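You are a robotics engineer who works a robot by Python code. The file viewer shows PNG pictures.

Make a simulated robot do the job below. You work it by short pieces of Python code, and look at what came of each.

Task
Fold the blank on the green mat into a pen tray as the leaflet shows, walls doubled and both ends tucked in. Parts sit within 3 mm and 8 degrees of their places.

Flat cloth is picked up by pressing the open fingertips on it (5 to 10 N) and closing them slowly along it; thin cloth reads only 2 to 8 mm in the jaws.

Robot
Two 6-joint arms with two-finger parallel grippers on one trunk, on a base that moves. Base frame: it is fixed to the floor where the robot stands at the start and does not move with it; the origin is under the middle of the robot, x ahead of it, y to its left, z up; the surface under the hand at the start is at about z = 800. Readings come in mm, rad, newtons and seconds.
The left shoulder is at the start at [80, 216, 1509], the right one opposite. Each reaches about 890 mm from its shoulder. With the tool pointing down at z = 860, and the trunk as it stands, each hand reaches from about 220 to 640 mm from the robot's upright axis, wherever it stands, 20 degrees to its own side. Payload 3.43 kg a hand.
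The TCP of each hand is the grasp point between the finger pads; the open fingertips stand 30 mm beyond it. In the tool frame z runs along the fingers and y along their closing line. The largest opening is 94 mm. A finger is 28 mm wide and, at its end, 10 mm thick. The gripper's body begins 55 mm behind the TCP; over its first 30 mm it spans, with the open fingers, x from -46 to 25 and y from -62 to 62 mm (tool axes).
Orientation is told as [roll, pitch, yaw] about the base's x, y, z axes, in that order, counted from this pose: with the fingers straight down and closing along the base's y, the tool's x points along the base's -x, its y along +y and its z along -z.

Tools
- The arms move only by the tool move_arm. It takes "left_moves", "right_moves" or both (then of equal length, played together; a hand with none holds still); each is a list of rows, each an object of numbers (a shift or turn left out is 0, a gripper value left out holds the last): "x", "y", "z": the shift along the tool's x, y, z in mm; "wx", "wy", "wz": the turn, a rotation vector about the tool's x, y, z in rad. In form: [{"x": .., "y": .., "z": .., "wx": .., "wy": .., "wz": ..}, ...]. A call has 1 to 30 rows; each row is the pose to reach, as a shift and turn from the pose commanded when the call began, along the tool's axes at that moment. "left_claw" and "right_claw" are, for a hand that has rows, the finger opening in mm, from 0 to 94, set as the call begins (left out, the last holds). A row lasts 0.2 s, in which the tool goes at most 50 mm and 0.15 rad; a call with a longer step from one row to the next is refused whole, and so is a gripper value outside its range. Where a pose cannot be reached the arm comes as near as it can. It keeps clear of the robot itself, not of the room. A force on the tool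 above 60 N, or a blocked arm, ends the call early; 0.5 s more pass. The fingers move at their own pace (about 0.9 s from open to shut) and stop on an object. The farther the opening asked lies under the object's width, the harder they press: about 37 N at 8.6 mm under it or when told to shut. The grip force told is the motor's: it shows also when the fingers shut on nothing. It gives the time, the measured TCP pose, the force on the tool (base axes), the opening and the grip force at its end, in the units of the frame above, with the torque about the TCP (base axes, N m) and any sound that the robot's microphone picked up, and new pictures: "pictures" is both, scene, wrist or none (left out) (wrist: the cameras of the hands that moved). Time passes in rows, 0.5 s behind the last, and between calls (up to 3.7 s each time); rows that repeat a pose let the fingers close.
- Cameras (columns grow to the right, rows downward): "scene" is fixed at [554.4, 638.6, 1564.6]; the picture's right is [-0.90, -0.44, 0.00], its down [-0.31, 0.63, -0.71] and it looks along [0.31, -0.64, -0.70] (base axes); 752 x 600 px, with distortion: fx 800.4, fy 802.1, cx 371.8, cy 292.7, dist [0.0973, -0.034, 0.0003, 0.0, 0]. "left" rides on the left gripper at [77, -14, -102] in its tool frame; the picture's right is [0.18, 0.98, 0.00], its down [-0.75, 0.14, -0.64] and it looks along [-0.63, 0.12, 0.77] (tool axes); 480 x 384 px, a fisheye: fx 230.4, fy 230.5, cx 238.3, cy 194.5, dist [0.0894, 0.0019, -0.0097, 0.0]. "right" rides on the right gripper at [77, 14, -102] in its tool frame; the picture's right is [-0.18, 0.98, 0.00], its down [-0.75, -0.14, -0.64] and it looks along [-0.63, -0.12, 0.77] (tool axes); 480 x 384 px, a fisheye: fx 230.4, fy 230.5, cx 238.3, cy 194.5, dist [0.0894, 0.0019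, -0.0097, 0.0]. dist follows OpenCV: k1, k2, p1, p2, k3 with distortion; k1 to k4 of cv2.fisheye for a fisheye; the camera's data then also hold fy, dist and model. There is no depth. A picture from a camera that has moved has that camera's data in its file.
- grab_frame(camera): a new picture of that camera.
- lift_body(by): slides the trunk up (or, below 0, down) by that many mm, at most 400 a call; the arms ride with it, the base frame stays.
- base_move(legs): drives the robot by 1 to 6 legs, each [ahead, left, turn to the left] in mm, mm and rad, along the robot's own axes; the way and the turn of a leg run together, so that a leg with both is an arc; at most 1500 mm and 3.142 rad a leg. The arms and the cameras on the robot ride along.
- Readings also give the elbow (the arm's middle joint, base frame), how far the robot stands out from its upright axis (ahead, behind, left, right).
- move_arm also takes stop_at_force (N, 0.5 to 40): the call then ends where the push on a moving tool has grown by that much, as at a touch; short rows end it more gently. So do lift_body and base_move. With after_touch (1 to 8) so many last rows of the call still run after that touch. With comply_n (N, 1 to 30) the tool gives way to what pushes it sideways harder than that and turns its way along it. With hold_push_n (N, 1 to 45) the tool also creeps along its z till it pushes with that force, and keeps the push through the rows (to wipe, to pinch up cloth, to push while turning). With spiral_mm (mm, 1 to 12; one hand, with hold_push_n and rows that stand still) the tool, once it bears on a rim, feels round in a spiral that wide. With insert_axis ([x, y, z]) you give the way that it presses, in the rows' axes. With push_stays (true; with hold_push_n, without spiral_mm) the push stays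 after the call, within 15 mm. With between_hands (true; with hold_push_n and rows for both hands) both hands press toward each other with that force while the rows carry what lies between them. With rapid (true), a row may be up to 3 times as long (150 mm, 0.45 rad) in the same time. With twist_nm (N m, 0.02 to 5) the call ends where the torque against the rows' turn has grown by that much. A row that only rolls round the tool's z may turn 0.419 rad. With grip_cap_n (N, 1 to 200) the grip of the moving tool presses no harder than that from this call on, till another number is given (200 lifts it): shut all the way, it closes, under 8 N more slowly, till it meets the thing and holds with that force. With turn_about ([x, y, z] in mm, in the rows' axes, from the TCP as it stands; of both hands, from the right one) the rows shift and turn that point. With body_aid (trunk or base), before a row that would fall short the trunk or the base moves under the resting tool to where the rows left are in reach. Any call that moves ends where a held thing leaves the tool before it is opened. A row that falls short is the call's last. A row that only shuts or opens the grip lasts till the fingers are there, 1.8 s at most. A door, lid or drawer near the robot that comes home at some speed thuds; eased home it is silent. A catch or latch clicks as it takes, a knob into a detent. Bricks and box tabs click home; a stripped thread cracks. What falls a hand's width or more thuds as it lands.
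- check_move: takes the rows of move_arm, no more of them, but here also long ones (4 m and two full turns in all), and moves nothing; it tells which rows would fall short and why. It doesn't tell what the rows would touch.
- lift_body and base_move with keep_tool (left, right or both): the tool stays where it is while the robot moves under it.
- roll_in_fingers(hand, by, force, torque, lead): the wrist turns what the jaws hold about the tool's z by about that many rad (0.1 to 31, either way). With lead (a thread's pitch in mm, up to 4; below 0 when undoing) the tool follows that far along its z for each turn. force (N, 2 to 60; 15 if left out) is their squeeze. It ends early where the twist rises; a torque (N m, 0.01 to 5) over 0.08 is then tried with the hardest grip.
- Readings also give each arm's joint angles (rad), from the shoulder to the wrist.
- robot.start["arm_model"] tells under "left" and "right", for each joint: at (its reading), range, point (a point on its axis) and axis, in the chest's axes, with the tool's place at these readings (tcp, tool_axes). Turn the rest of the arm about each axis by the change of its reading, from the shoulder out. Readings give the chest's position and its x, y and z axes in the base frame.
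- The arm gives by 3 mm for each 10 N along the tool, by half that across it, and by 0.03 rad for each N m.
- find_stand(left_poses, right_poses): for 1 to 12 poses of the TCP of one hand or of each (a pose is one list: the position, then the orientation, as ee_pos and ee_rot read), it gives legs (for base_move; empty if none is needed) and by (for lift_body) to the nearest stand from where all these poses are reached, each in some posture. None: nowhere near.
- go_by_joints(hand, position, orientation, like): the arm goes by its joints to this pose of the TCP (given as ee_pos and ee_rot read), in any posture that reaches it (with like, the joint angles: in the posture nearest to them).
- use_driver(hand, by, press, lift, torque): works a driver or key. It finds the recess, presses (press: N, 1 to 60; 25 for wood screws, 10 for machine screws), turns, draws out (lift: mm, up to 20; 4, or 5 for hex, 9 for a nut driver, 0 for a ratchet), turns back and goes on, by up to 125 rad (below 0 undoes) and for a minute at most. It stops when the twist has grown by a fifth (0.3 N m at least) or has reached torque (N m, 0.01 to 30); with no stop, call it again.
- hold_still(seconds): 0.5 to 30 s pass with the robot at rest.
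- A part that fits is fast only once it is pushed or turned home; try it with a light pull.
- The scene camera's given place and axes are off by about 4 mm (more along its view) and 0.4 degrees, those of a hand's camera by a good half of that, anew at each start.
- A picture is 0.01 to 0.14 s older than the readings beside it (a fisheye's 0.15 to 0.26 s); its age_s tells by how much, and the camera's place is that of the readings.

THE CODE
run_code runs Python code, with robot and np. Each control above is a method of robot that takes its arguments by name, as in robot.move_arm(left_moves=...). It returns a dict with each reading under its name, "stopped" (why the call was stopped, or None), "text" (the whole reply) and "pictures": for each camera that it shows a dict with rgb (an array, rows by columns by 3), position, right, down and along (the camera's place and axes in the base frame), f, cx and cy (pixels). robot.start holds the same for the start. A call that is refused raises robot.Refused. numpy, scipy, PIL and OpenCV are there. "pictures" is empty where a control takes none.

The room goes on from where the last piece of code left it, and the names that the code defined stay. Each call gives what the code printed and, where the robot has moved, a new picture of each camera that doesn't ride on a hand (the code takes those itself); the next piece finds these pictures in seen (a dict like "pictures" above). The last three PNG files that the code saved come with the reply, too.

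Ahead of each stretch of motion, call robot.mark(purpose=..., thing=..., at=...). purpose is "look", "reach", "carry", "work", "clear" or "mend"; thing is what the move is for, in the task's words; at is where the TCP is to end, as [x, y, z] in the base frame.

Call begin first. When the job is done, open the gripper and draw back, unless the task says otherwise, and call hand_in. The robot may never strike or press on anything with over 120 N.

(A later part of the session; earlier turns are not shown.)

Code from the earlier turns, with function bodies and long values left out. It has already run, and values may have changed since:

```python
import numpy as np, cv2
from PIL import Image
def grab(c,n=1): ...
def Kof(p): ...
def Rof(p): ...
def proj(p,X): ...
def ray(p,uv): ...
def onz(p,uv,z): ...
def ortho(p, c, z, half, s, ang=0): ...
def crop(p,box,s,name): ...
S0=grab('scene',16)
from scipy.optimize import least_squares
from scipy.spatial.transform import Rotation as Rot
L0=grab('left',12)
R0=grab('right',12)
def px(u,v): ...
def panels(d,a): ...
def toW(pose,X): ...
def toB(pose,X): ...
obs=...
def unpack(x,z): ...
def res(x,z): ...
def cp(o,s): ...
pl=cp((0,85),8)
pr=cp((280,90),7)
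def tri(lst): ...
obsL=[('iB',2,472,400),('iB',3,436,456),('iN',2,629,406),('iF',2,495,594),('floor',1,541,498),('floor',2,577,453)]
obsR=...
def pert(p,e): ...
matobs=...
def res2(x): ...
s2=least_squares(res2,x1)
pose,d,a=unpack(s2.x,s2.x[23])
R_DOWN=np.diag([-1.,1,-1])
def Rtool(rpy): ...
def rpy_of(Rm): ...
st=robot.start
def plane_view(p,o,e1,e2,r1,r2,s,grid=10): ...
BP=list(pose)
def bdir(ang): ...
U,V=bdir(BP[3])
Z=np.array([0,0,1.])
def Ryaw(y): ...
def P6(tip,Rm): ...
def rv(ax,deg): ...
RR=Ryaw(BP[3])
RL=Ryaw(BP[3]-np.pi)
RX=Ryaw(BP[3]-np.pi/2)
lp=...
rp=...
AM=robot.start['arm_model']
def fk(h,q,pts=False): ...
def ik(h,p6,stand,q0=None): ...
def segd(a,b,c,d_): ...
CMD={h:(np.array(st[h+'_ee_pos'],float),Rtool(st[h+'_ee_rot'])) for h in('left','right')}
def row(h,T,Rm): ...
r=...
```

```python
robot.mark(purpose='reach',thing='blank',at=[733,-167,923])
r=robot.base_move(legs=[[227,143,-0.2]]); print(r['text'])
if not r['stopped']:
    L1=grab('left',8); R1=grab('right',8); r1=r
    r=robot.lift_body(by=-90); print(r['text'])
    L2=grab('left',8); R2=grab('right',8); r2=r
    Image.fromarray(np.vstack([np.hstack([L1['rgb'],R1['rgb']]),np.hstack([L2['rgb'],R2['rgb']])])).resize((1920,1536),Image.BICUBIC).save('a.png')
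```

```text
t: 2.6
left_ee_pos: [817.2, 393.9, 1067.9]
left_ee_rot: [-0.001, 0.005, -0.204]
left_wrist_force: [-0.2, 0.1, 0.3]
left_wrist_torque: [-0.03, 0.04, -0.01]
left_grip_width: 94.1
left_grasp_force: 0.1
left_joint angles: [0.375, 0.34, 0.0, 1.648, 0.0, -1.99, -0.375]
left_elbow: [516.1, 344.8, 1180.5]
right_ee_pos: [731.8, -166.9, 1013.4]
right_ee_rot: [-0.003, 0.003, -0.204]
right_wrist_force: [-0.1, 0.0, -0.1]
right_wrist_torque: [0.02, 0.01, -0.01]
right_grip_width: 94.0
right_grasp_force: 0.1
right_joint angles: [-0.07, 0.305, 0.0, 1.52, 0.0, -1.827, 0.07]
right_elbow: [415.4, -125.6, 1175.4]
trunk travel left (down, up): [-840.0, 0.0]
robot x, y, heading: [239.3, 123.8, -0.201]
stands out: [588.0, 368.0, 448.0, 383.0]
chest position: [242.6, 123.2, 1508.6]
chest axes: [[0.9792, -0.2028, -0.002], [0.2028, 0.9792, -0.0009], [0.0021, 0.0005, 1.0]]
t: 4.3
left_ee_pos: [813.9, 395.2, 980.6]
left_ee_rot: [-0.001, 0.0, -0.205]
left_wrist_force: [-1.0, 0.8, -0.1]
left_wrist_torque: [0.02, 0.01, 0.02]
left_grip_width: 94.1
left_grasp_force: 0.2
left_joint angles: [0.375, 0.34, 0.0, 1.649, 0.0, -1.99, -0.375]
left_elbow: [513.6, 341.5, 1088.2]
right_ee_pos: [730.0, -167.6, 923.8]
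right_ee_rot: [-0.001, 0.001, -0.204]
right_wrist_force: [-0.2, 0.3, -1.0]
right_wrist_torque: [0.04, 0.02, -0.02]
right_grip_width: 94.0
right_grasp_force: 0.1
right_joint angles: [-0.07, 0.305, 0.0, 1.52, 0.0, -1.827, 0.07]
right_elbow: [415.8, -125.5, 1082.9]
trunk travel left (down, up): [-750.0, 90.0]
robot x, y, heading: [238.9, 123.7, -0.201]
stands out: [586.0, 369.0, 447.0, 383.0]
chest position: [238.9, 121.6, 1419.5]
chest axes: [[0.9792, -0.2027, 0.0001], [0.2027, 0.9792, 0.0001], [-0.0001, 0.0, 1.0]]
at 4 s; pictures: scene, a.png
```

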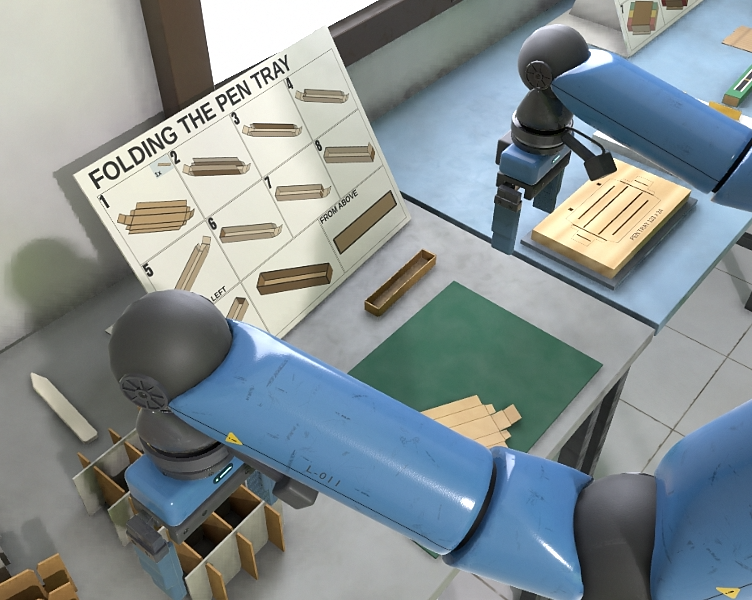

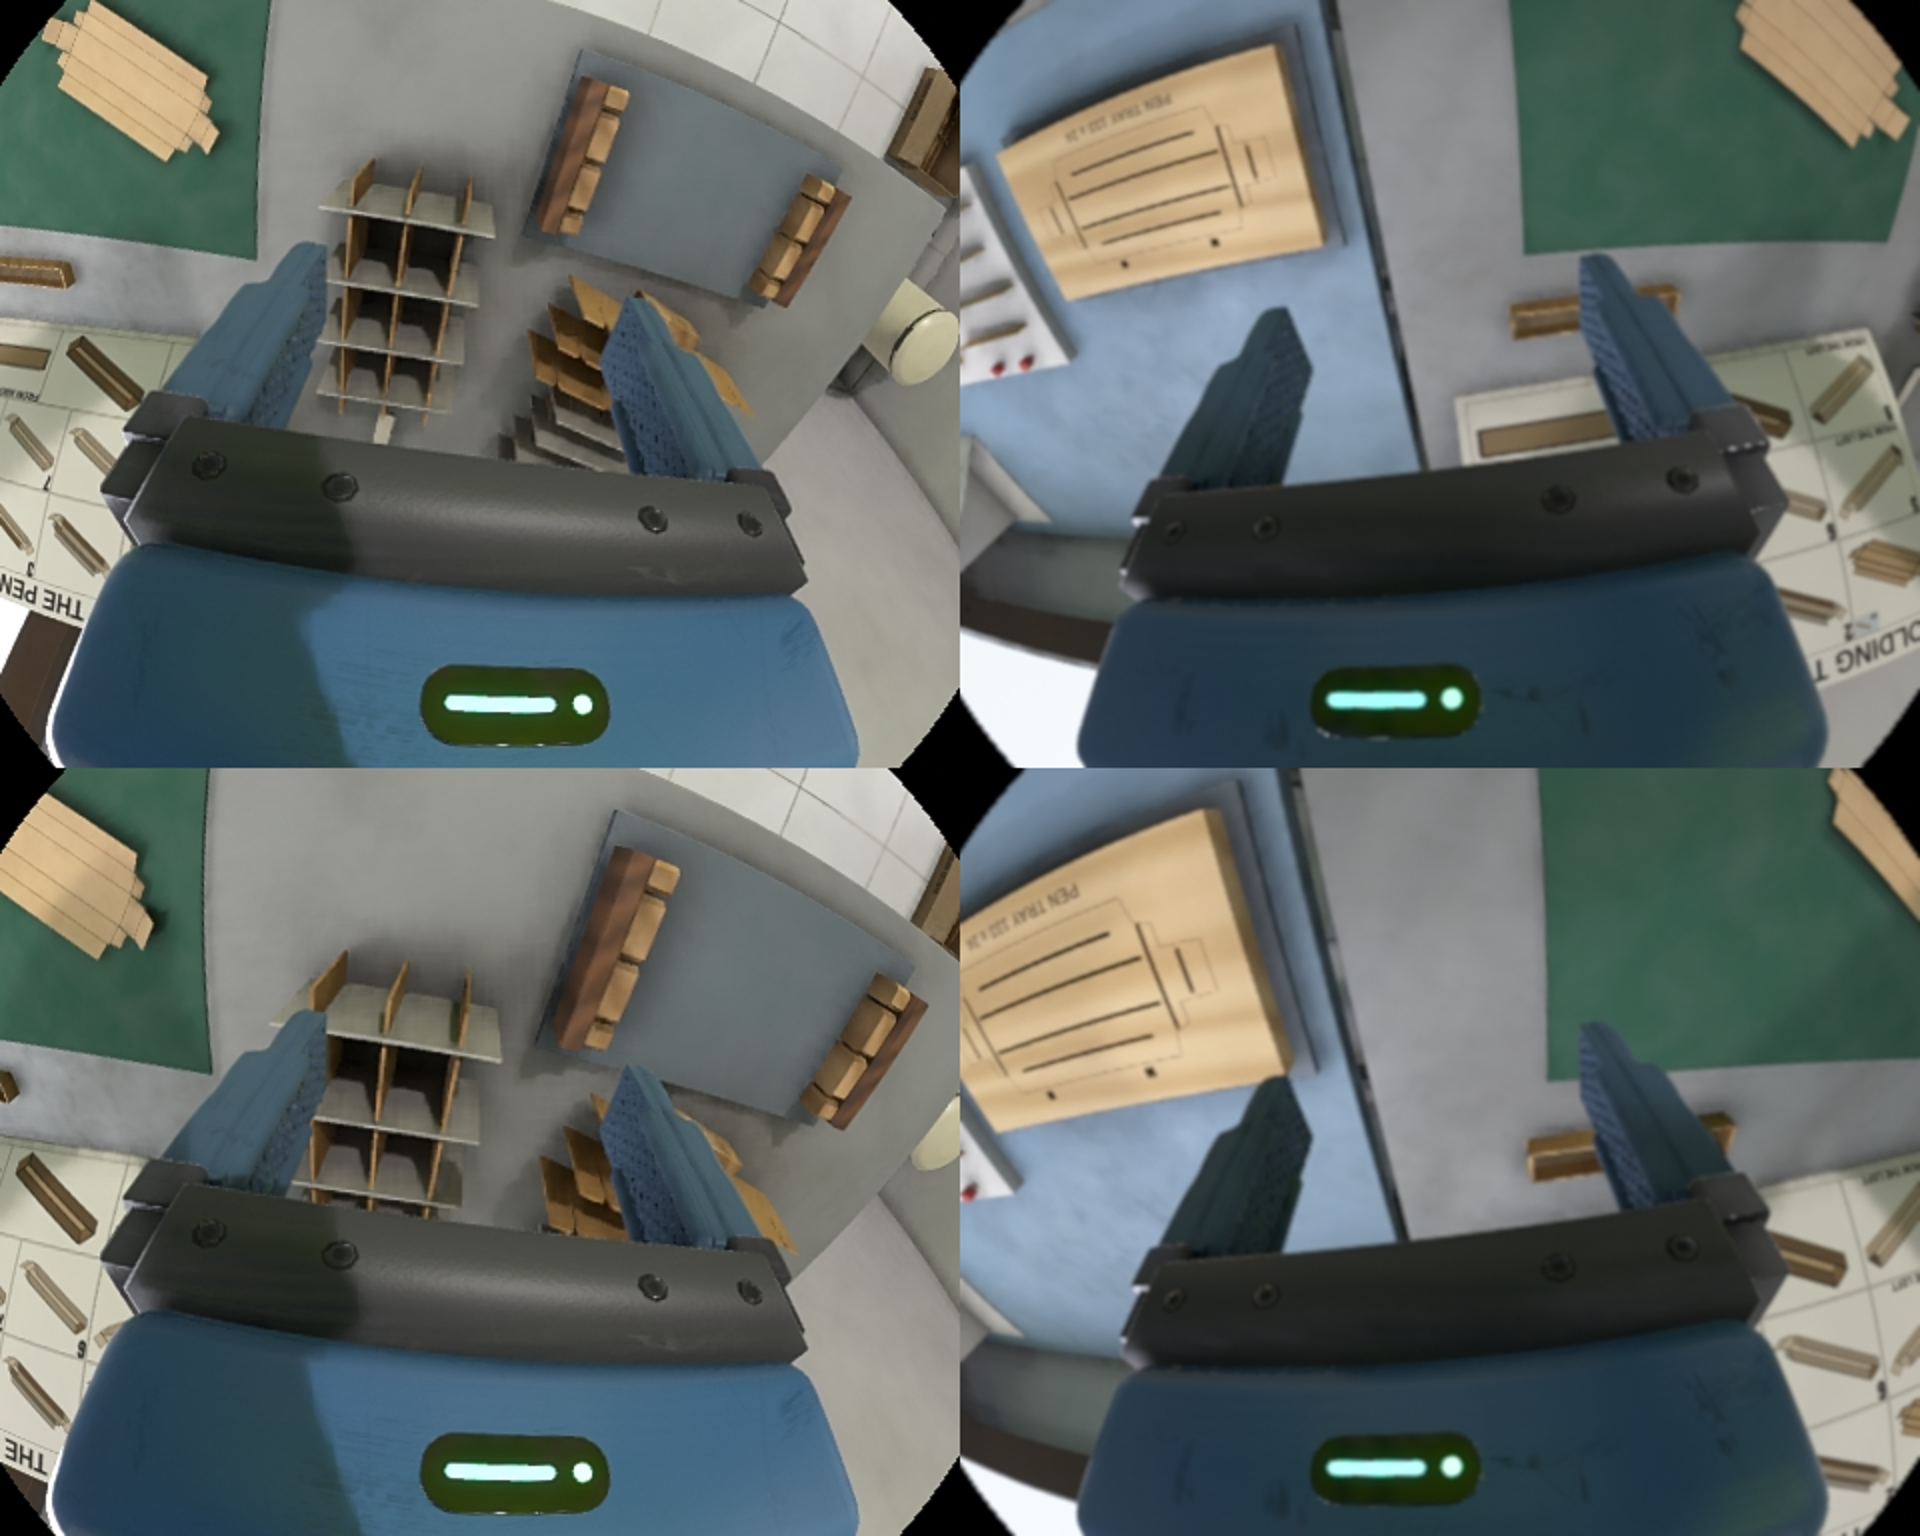

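```python
from scipy.spatial.transform import Slerp
# camera mount (as told) relative to the tool, from the start pose
T00={'left':np.array(AM['left']['tcp'])+[0,0,1509],'right':np.array(AM['right']['tcp'])+[0,0,1509]}
MOUNT={h:(R_DOWN.T@(p['position']-T00[h]),R_DOWN.T@Rof(p).T) for h,p in(('left',L0),('right',R0))}
def tcp_from_cam(h,p):
    Rm=Rof(p).T@np.linalg.inv(MOUNT[h][1]); Rm=Rot.from_matrix(Rm).as_matrix(); return p['position']-Rm@MOUNT[h][0],Rm
for h,p in(('left',L2),('right',R2)):
    T,Rm=tcp_from_cam(h,p); print(h,MOUNT[h][0],T,rpy_of(Rm)*1000, T-rv(Z,np.degrees(-.2041))@np.array(AM[h]['tcp']))
    CMD[h]=(T,Ryaw(-.2041))
LOG=[]
def path(h,wps,ns,ease=True):
    # wps: (fingertip point, R); ns rows for each leg
    T0,Ra=CMD[h]; t0=T0+30*Ra[:,2]; out=[]
    for (t1,Rb),n in zip(wps,ns):
        sl=Slerp([0,1],Rot.from_matrix([Ra,Rb])); t1=np.asarray(t1,float)
        for k in range(1,n+1):
            s_=k/n
            if ease and len(wps)==1 and n>3: s_=.6*s_+.4*(.5-.5*np.cos(np.pi*s_))
            Rm=sl(min(s_,1)).as_matrix(); out.append((t0+(t1-t0)*s_-30*Rm[:,2],Rm))
        t0,Ra=t1,Rb
    return out
def show(r):
    print('t',r['t'],'stopped',r['stopped'],[l for l in r['text'].split('\n') if ':' not in l or any(w in l.lower() for w in('sound','heard','click','short'))])
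    for h in('left','right'):
        Rm=Rtool(r[h+'_ee_rot']); print(' ',h,'tipB',toB(BP,np.array(r[h+'_ee_pos'])+30*Rm[:,2]),'cmd',toB(BP,CMD[h][0]+30*CMD[h][1][:,2]),'F',r[h+'_wrist_force'],'w',r[h+'_grip_width'],'g',r[h+'_grasp_force'])
def go(ns,left=None,right=None,lc=None,rc=None,**kw):
    args=dict(kw); ends={}
    for h,w,c in(('left',left,lc),('right',right,rc)):
        if w is None: continue
        ps=path(h,w,ns if len(w)==len(ns) else [sum(ns)]); args[h+'_moves']=[row(h,*p) for p in ps]; ends[h]=ps[-1]
        if c is not None: args[h+'_claw']=c
    r=robot.move_arm(**args); LOG.append(r)
    for h in ends: CMD[h]=ends[h]
    if r['stopped']: print(r['text'])
    show(r); return r
def here(h): return (CMD[h][0]+30*CMD[h][1][:,2],CMD[h][1])
def mark(purpose,thing,wp): robot.mark(purpose=purpose,thing=thing,at=[float(v) for v in np.asarray(wp[0])-30*wp[1][:,2]])
def B(u,v,z): return toW(BP,[u,v,z])
def look(n=8,box=(60,0,420,240),s=4):
    global LI,RI
    LI=grab('left',n); RI=grab('right',n); crop(LI,box,s,'L.png'); crop(RI,box,s,'R.png')
    for h,p in(('left',LI),('right',RI)):
        T,Rm=tcp_from_cam(h,p); print(' cam-tip',h,toB(BP,T+30*Rm[:,2]),'rot err',np.degrees(Rot.from_matrix(CMD[h][1].T@Rm).as_rotvec()))
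wr=(B(-45,0,35),RR); wl=(B(110,0,60),RL)
mark('reach','blank',wr)
r=go([19],left=[wl],right=[wr])
look(); L3,R3=LI,RI
```

```text
left [  77.6  -14.7 -101.1] [815.39 396.46 981.21] [   1.05    0.05 -201.77] [ 239.47  122.81 1420.31]
right [  76.2   14.3 -101.4] [ 729.71 -166.97  924.57] [  -0.08    0.44 -203.06] [ 238.97  121.89 1419.57]
t 8.4 stopped None []
  left tipB [107.44   1.41  57.59] cmd [110.  -0.  60.] F [0.2, 0.4, 0.2] w 94.1 g 0.0
  right tipB [-44.86  -1.36  32.09] cmd [-45.   0.  35.] F [0.4, 0.2, 0.6] w 94.0 g 0.1
 cam-tip left [107.38   1.    57.78] rot err [-0.03  0.16 -0.09]
 cam-tip right [-44.96  -1.66  31.11] rot err [0.16 0.09 0.02]
at 8 s; pictures: scene, L.png, R.png
```

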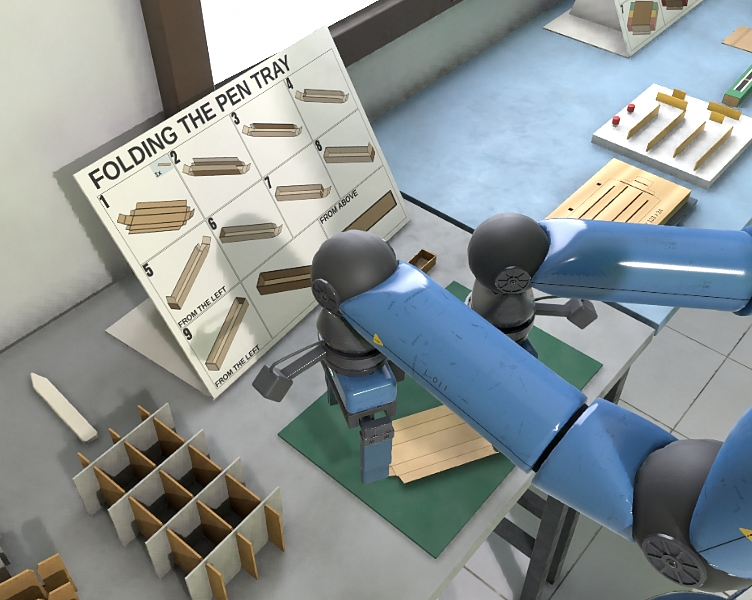

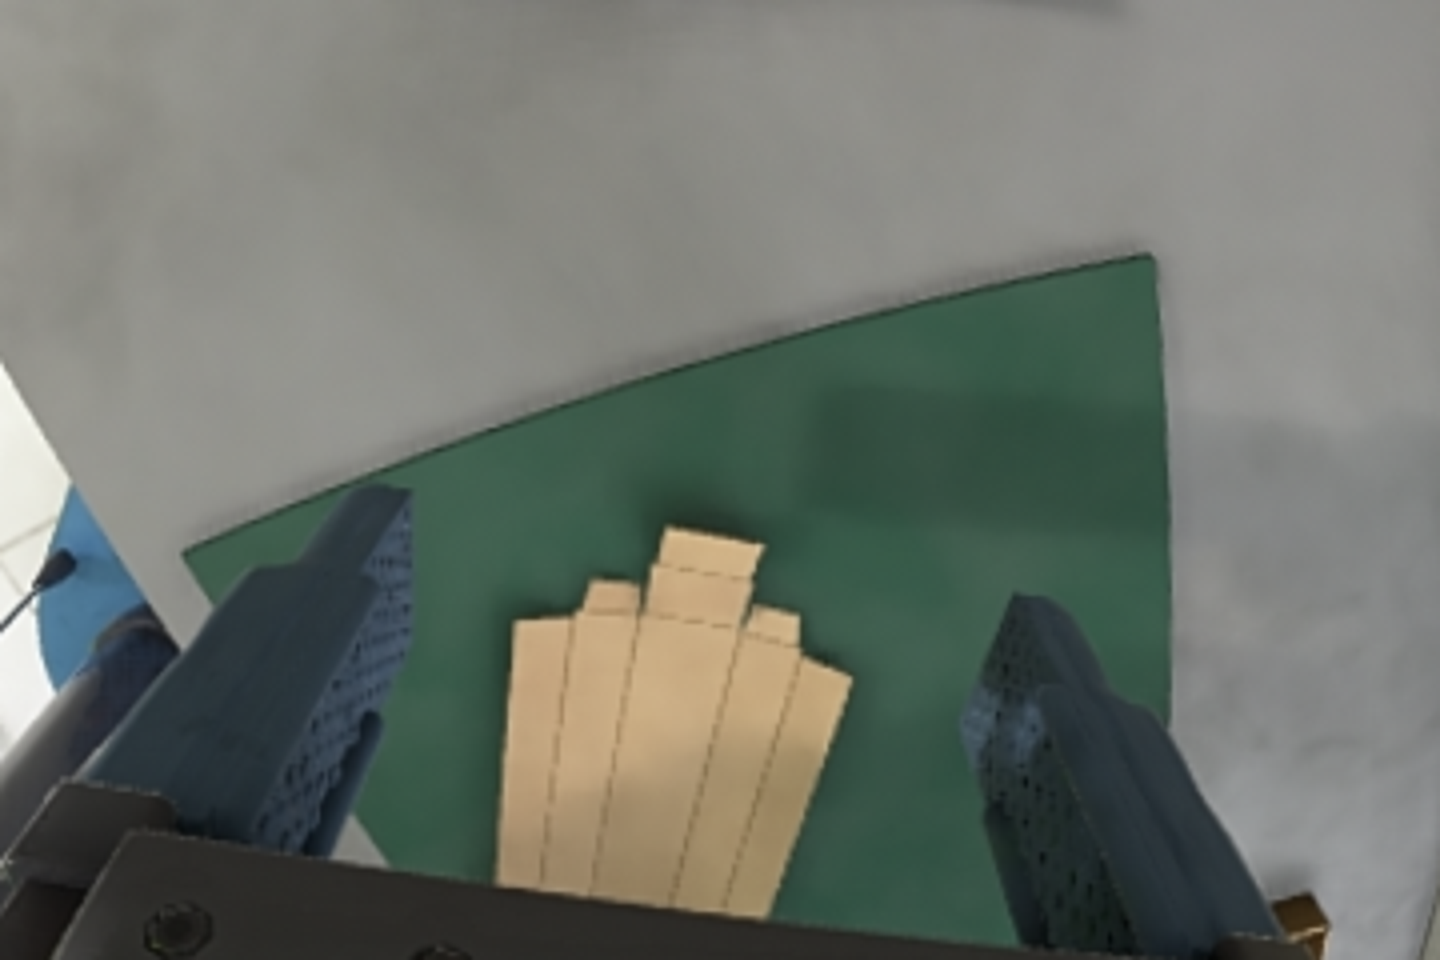

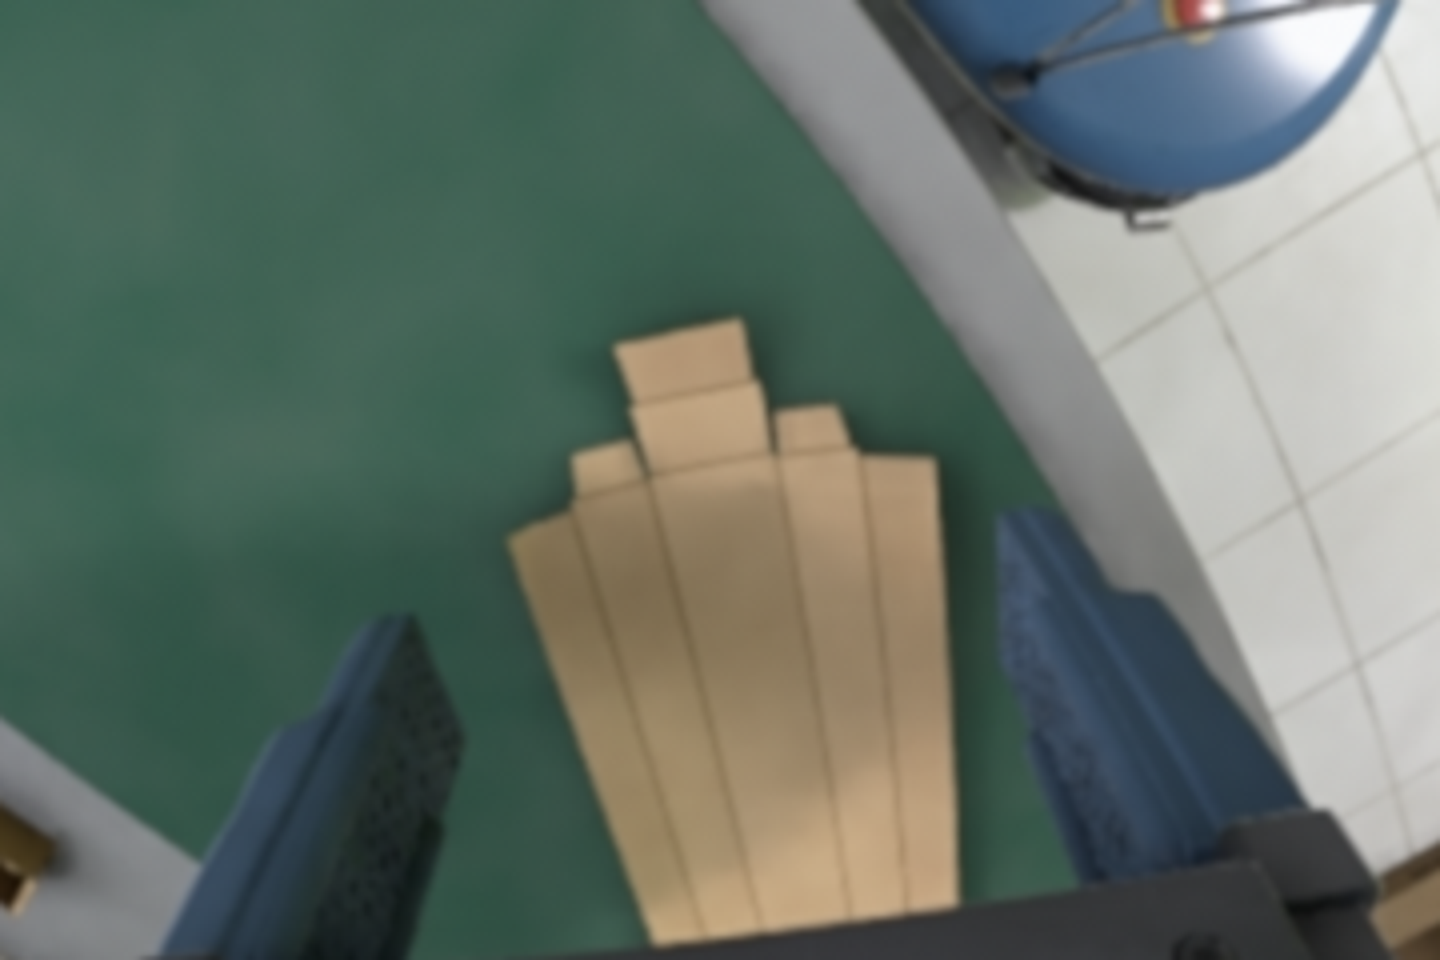

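```python
look(); L3b,R3b=LI,RI
print(np.abs(L3b['rgb'].astype(int)-L3['rgb']).mean(),np.abs(R3b['rgb'].astype(int)-R3['rgb']).mean())
def gam(p,g=.6): return (255*(p['rgb']/255.)**g).astype(np.uint8)
ims=[]
for p,bx in((L3,(135,110,185,170)),(L3,(290,135,340,195)),(R3,(135,140,185,200)),(R3,(295,115,345,175))):
    ims.append(np.array(crop(gam(p),bx,9,'a.png')))
ims2=[]
for p,bx in((L1,(135,110,185,170)),(L1,(290,135,340,195)),(R0,(135,140,185,200)),(R1,(295,115,345,175))):
    ims2.append(np.array(crop(gam(p),bx,9,'a.png')))
Image.fromarray(np.vstack([np.hstack(ims),np.hstack(ims2)])).save('a.png')
crop(L3b,(175,120,285,190),12,'L.png'); crop(R3b,(175,70,305,150),11,'R.png')
```

```text
cam-tip left [107.38   1.    57.78] rot err [-0.03  0.16 -0.09]
 cam-tip right [-44.96  -1.66  31.11] rot err [0.16 0.09 0.02]
0.3394458912037037 1.7621672453703703
at 8 s; pictures: a.png, L.png, R.png
```

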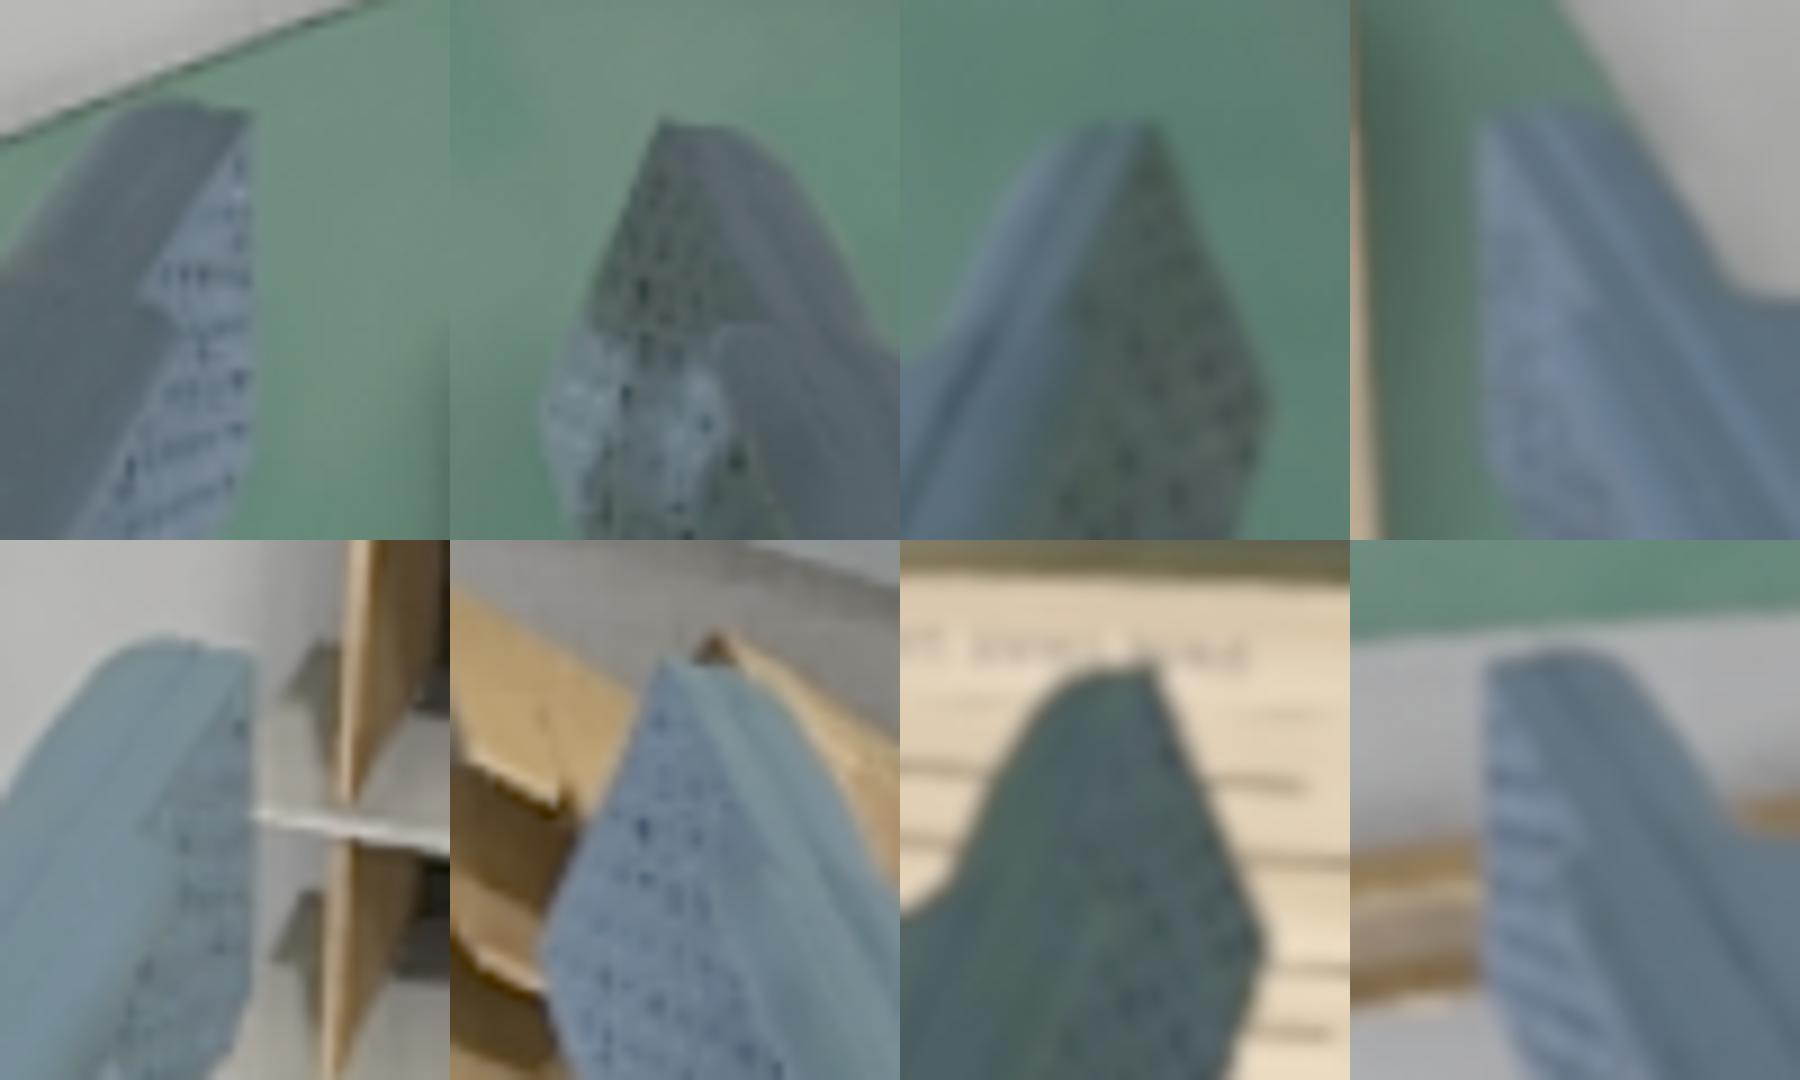

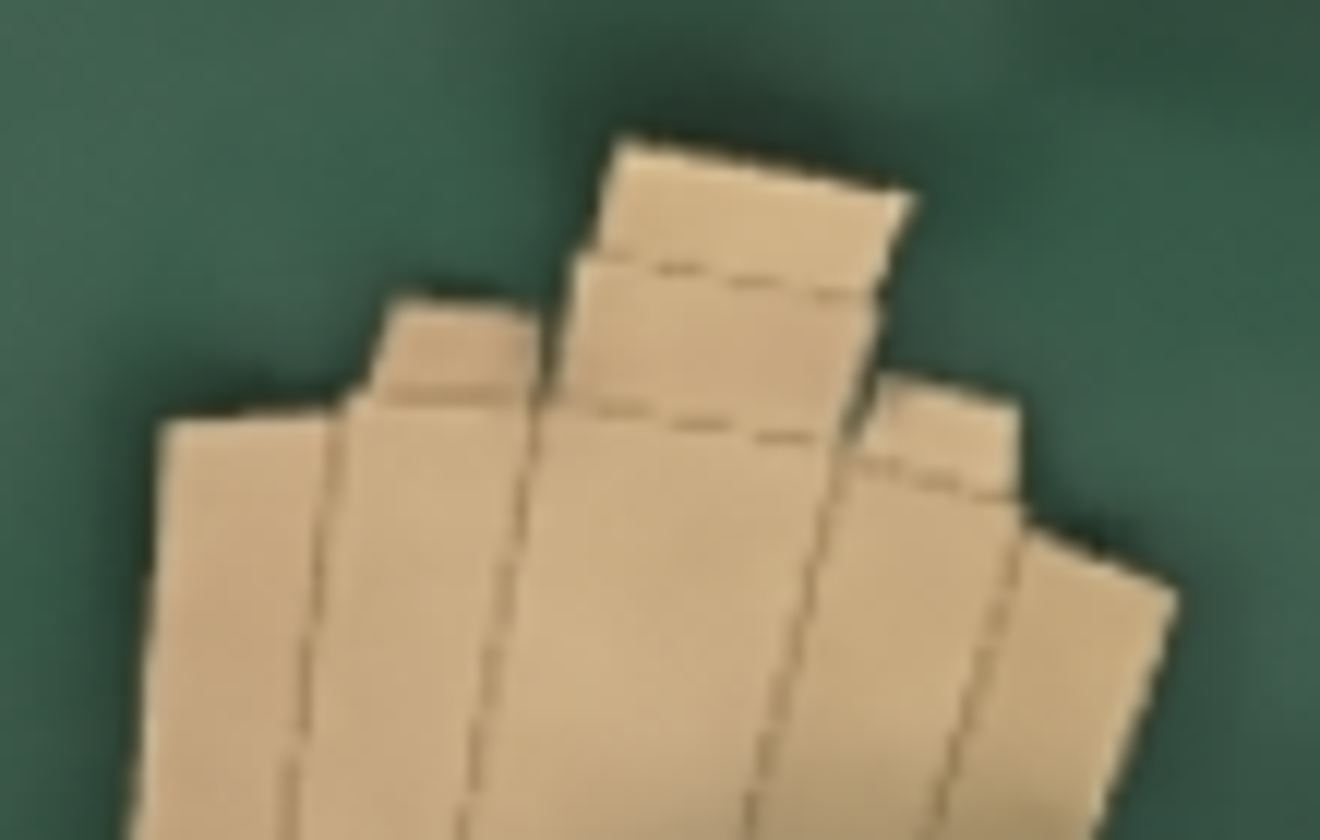

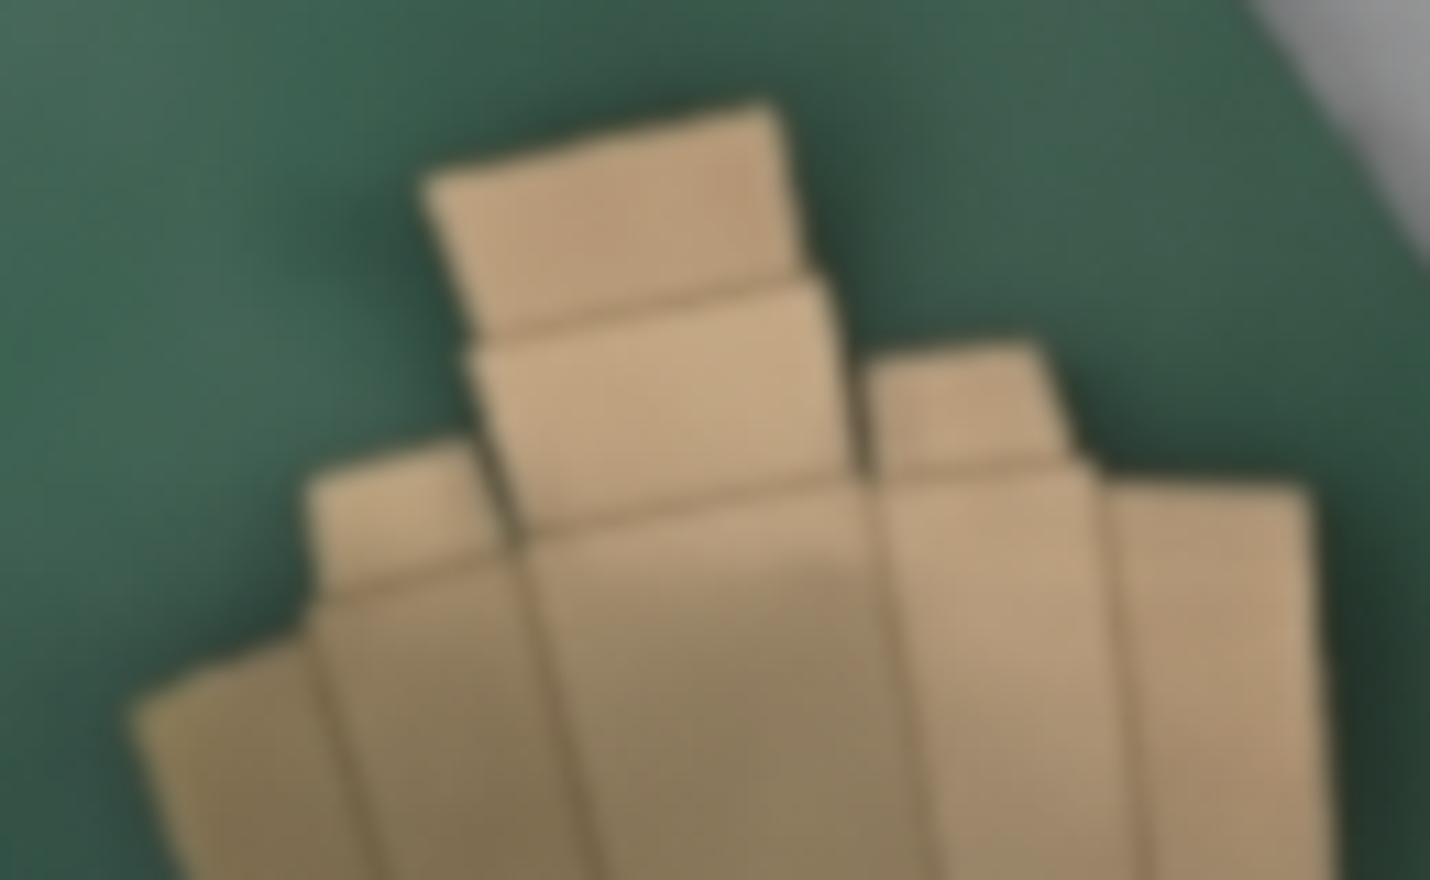

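```python
cl=cp((175,120),12); cr=cp((175,70),11); c4=cp((60,0),4); c2=cp((0,0),2); c2r=cp((-480,0),2); c2b=cp((0,-384),2)
VIEWS=[('left',L0,[(n,i,pl(u,v)) for n,i,u,v in obsL]+[('mat',0,pl(62,128)),('mat',1,pl(155,788))],.4),
('right',R0,[(n,i,pr(u,v)) for n,i,u,v in obsR]+[('mat',0,pr(292,117)),('mat',1,pr(68,908)),('mat',2,pr(1352,353)),('mat',3,pr(985,932))],.5),
('left',L3b,[(n,i,cl(u,v)) for n,i,u,v in [('iA',2,619,135),('iA',3,921,193),('wA',2,576,251),('wA',3,884,303),('floor',3,540,402),('floor',0,843,447),('wN',3,341,396),('wF',3,1024,503),('iN',3,160,420),('iF',3,1182,594),('eNA',2,392,297),('eNA',3,540,310),('eFA',3,884,370),('eFA',2,1023,403)]]+[('mat',2,c4(182,552)),('mat',3,c4(1154,253))],.3),
('right',R3b,[(n,i,cr(u,v)) for n,i,u,v in [('iB',3,417,175),('iB',2,775,98),('wB',3,464,347),('wB',2,828,273),('floor',1,517,541),('floor',2,870,476),('wF',2,301,612),('wN',2,1099,458),('iF',2,125,708),('iN',2,1312,483),('eFB',2,302,481),('eFB',3,470,435),('eNB',3,866,358),('eNB',2,1041,339)]],.35),
('left',L2,[('mat',3,c2b(213,1074)),('iF',3,c2b(99,960)),('iA',3,c2b(144,951))],.7),
('right',R2,[('mat',1,[(1547-960+.5)/2-.5,(1081-768+.5)/2-.5])],.7)]
FING={'left':[((1,-47),cp((135,110),9)(254,112)),((1,47),cp((290,135),9)(662-450,117)),((-1,47),cp((290,135),9)(536-450,412))],
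'right':[((1,-47),cp((135,140),9)(1154-900,118)),((-1,-47),cp((135,140),9)(1274-900,405)),((1,47),cp((295,115),9)(1480-1350,118))]}
def camfix(h,p,e,ve=np.zeros(6),tool=None):
    T,Rm=tcp_from_cam(h,p) if tool is None else tool
    Rm=Rot.from_rotvec(ve[3:]).as_matrix()@Rm; T=T+ve[:3]
    A=Rm@Rot.from_rotvec(e[3:]).as_matrix()@MOUNT[h][1]
    q=dict(p); q['position']=T+Rm@(MOUNT[h][0]+e[:3]); q['right'],q['down'],q['along']=A.T; return q
def res3(x,pr_=False):
    z=x[23]; pose,d,a=unpack(x,z); pn=panels(d,a); e=x[24:42].reshape(3,6); m=x[42:50].reshape(4,2); fw,fz,fy=x[50:53]; ve=x[53:].reshape(-1,6)
    E={'left':e[1],'right':e[2]}; cs=pert(S0,e[0])
    W_={k:toW(pose,v) for k,v in pn.items()}; W_['mat']=np.c_[m,np.full(4,z-.8)]
    r=[(proj(cs,np.array([W_[n][i] for n,i,u,v in obs]))-np.array([px(u,v) for n,i,u,v in obs])).ravel()/.3]
    r+=[(proj(cs,W_['mat'][k])-uv)/.7 for k,c,uv in matobs if c==0]
    for (h,p,ob,sg),vv in zip(VIEWS,ve):
        rr=(proj(camfix(h,p,E[h],vv),np.array([W_[n][i] for n,i,uv in ob]))-np.array([uv for n,i,uv in ob])).ravel()
        r+=[rr/sg,vv[:3]/.7,vv[3:]/.002]
        if pr_: print(h,np.std(rr).round(2),vv*[1,1,1,57,57,57])
    for h,p in(('left',L0),('right',R0)):
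        q=camfix(h,p,E[h],tool=(np.zeros(3),np.eye(3)))
        rr=np.concatenate([proj(q,[sx*fw,y+np.sign(y)*fy,fz])-uv for (sx,y),uv in FING[h]]); r.append(rr/.35)
        if pr_: print('fing',rr)
    r+=[e[0,:3]/3,e[0,3:]/.005,e[1,:3]/2,e[1,3:]/.004,e[2,:3]/2,e[2,3:]/.004,[(fw-13.5)/1,(fz-30)/1,fy/.5]]
    return np.concatenate(r)
s3=least_squares(res3,np.r_[s2.x,14,30,0,np.zeros(6*len(VIEWS))]); x=s3.x; res3(x,True)
pose,d,a=unpack(x,x[23])
print(np.array(pose),np.degrees(pose[3]),{k:round(float(v),1) for k,v in d.items()},{k:round(float(np.degrees(v)),1) for k,v in a.items()},np.std(s3.fun))
print(x[24:42].reshape(3,6)*[1,1,1,57,57,57], x[50:53])
EM={'left':x[30:36].copy(),'right':x[36:42].copy()}; ES=x[24:30].copy()
print(np.sqrt(np.diag(np.linalg.inv(s3.jac.T@s3.jac)))[[0,1,23,3]])
for (h,p,_,_),vv in list(zip(VIEWS,x[53:].reshape(-1,6)))[2:4]:
    T,Rm=tcp_from_cam(h,p); print(h,toB(pose,T+vv[:3]+30*Rm[:,2]))
```

```text
left 0.44 [ 0.05  0.36 -0.25  0.09  0.03 -0.05]
right 0.32 [ 0.28  0.62  0.19  0.04 -0.02  0.07]
left 0.31 [-0.48  1.17 -0.39  0.04  0.04  0.24]
right 0.29 [ 0.82 -1.7   0.03 -0.02  0.   -0.21]
left 0.37 [-0.49 -0.76  0.35 -0.09  0.03 -0.07]
right 0.1 [-0.14  0.06 -0.09  0.    0.01  0.  ]
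fing [ 0.31 -0.11 -0.17  0.23  0.1   0.15]
fing [-0.02  0.28  0.26 -0.02  0.02 -0.23]
[717.07 123.87 804.66   0.81] 46.67110945194176 {'L': 134.3, 'W': 23.7, 'H': 15.6, 'Hi': 13.7, 'He': 15.9, 'Hei': 14.9, 'E': 8.5, 'g': 3.2, 'g2': 1.1, 'e0': 1.6, 'e1': 2.7} {'wN': 10.0, 'wF': 10.5, 'iN': 3.1, 'iF': 4.6, 'wA': 13.7, 'wB': 14.2, 'iA': 16.4, 'iB': 15.2, 'eNA': 3.8, 'eNB': 3.8, 'eFA': 3.8, 'eFB': 3.8} 0.912674355732191
[[-0.58  4.65  2.68 -0.25 -0.09 -0.19]
 [-4.49  1.92  0.49 -0.04 -0.02 -0.25]
 [ 0.73  0.82 -0.59 -0.12  0.02  0.19]] [13.6  30.34  1.23]
[0.46 0.43 1.09 0.35]
left [103.01   2.42  58.55]
right [-50.52  -3.22  32.29]
at 8 s; pictures: none, as the robot has not moved
```

```python
BP=list(pose); D=dict(d); A0=dict(a); U,V=bdir(BP[3])
for (h,p,_,_),vv in list(zip(VIEWS,x[53:].reshape(-1,6)))[2:4]:
    T,Rm=tcp_from_cam(h,p); CMD[h]=(T+vv[:3],CMD[h][1])
wr=(B(-47,0,-1.0),RR)
mark('reach','blank',wr)
r=go([4,3,3],right=[(B(-47,0,8),RR),wr,wr])
look()
```

```text
t 10.5 stopped None []
  left tipB [102.76   1.81  58.94] cmd [102.93   2.43  58.55] F [-0.2, 0.0, -0.2] w 94.1 g 0.1
  right tipB [-47.04   4.18   1.74] cmd [-47.   0.  -1.] F [0.4, 0.1, 0.6] w 94.0 g 0.0
 cam-tip left [101.15   0.84  57.87] rot err [-0.02  0.13 -0.14]
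 cam-tip right [-47.79   3.59   1.68] rot err [0.1  0.06 0.02]
at 11 s; pictures: scene, L.png, R.png
```

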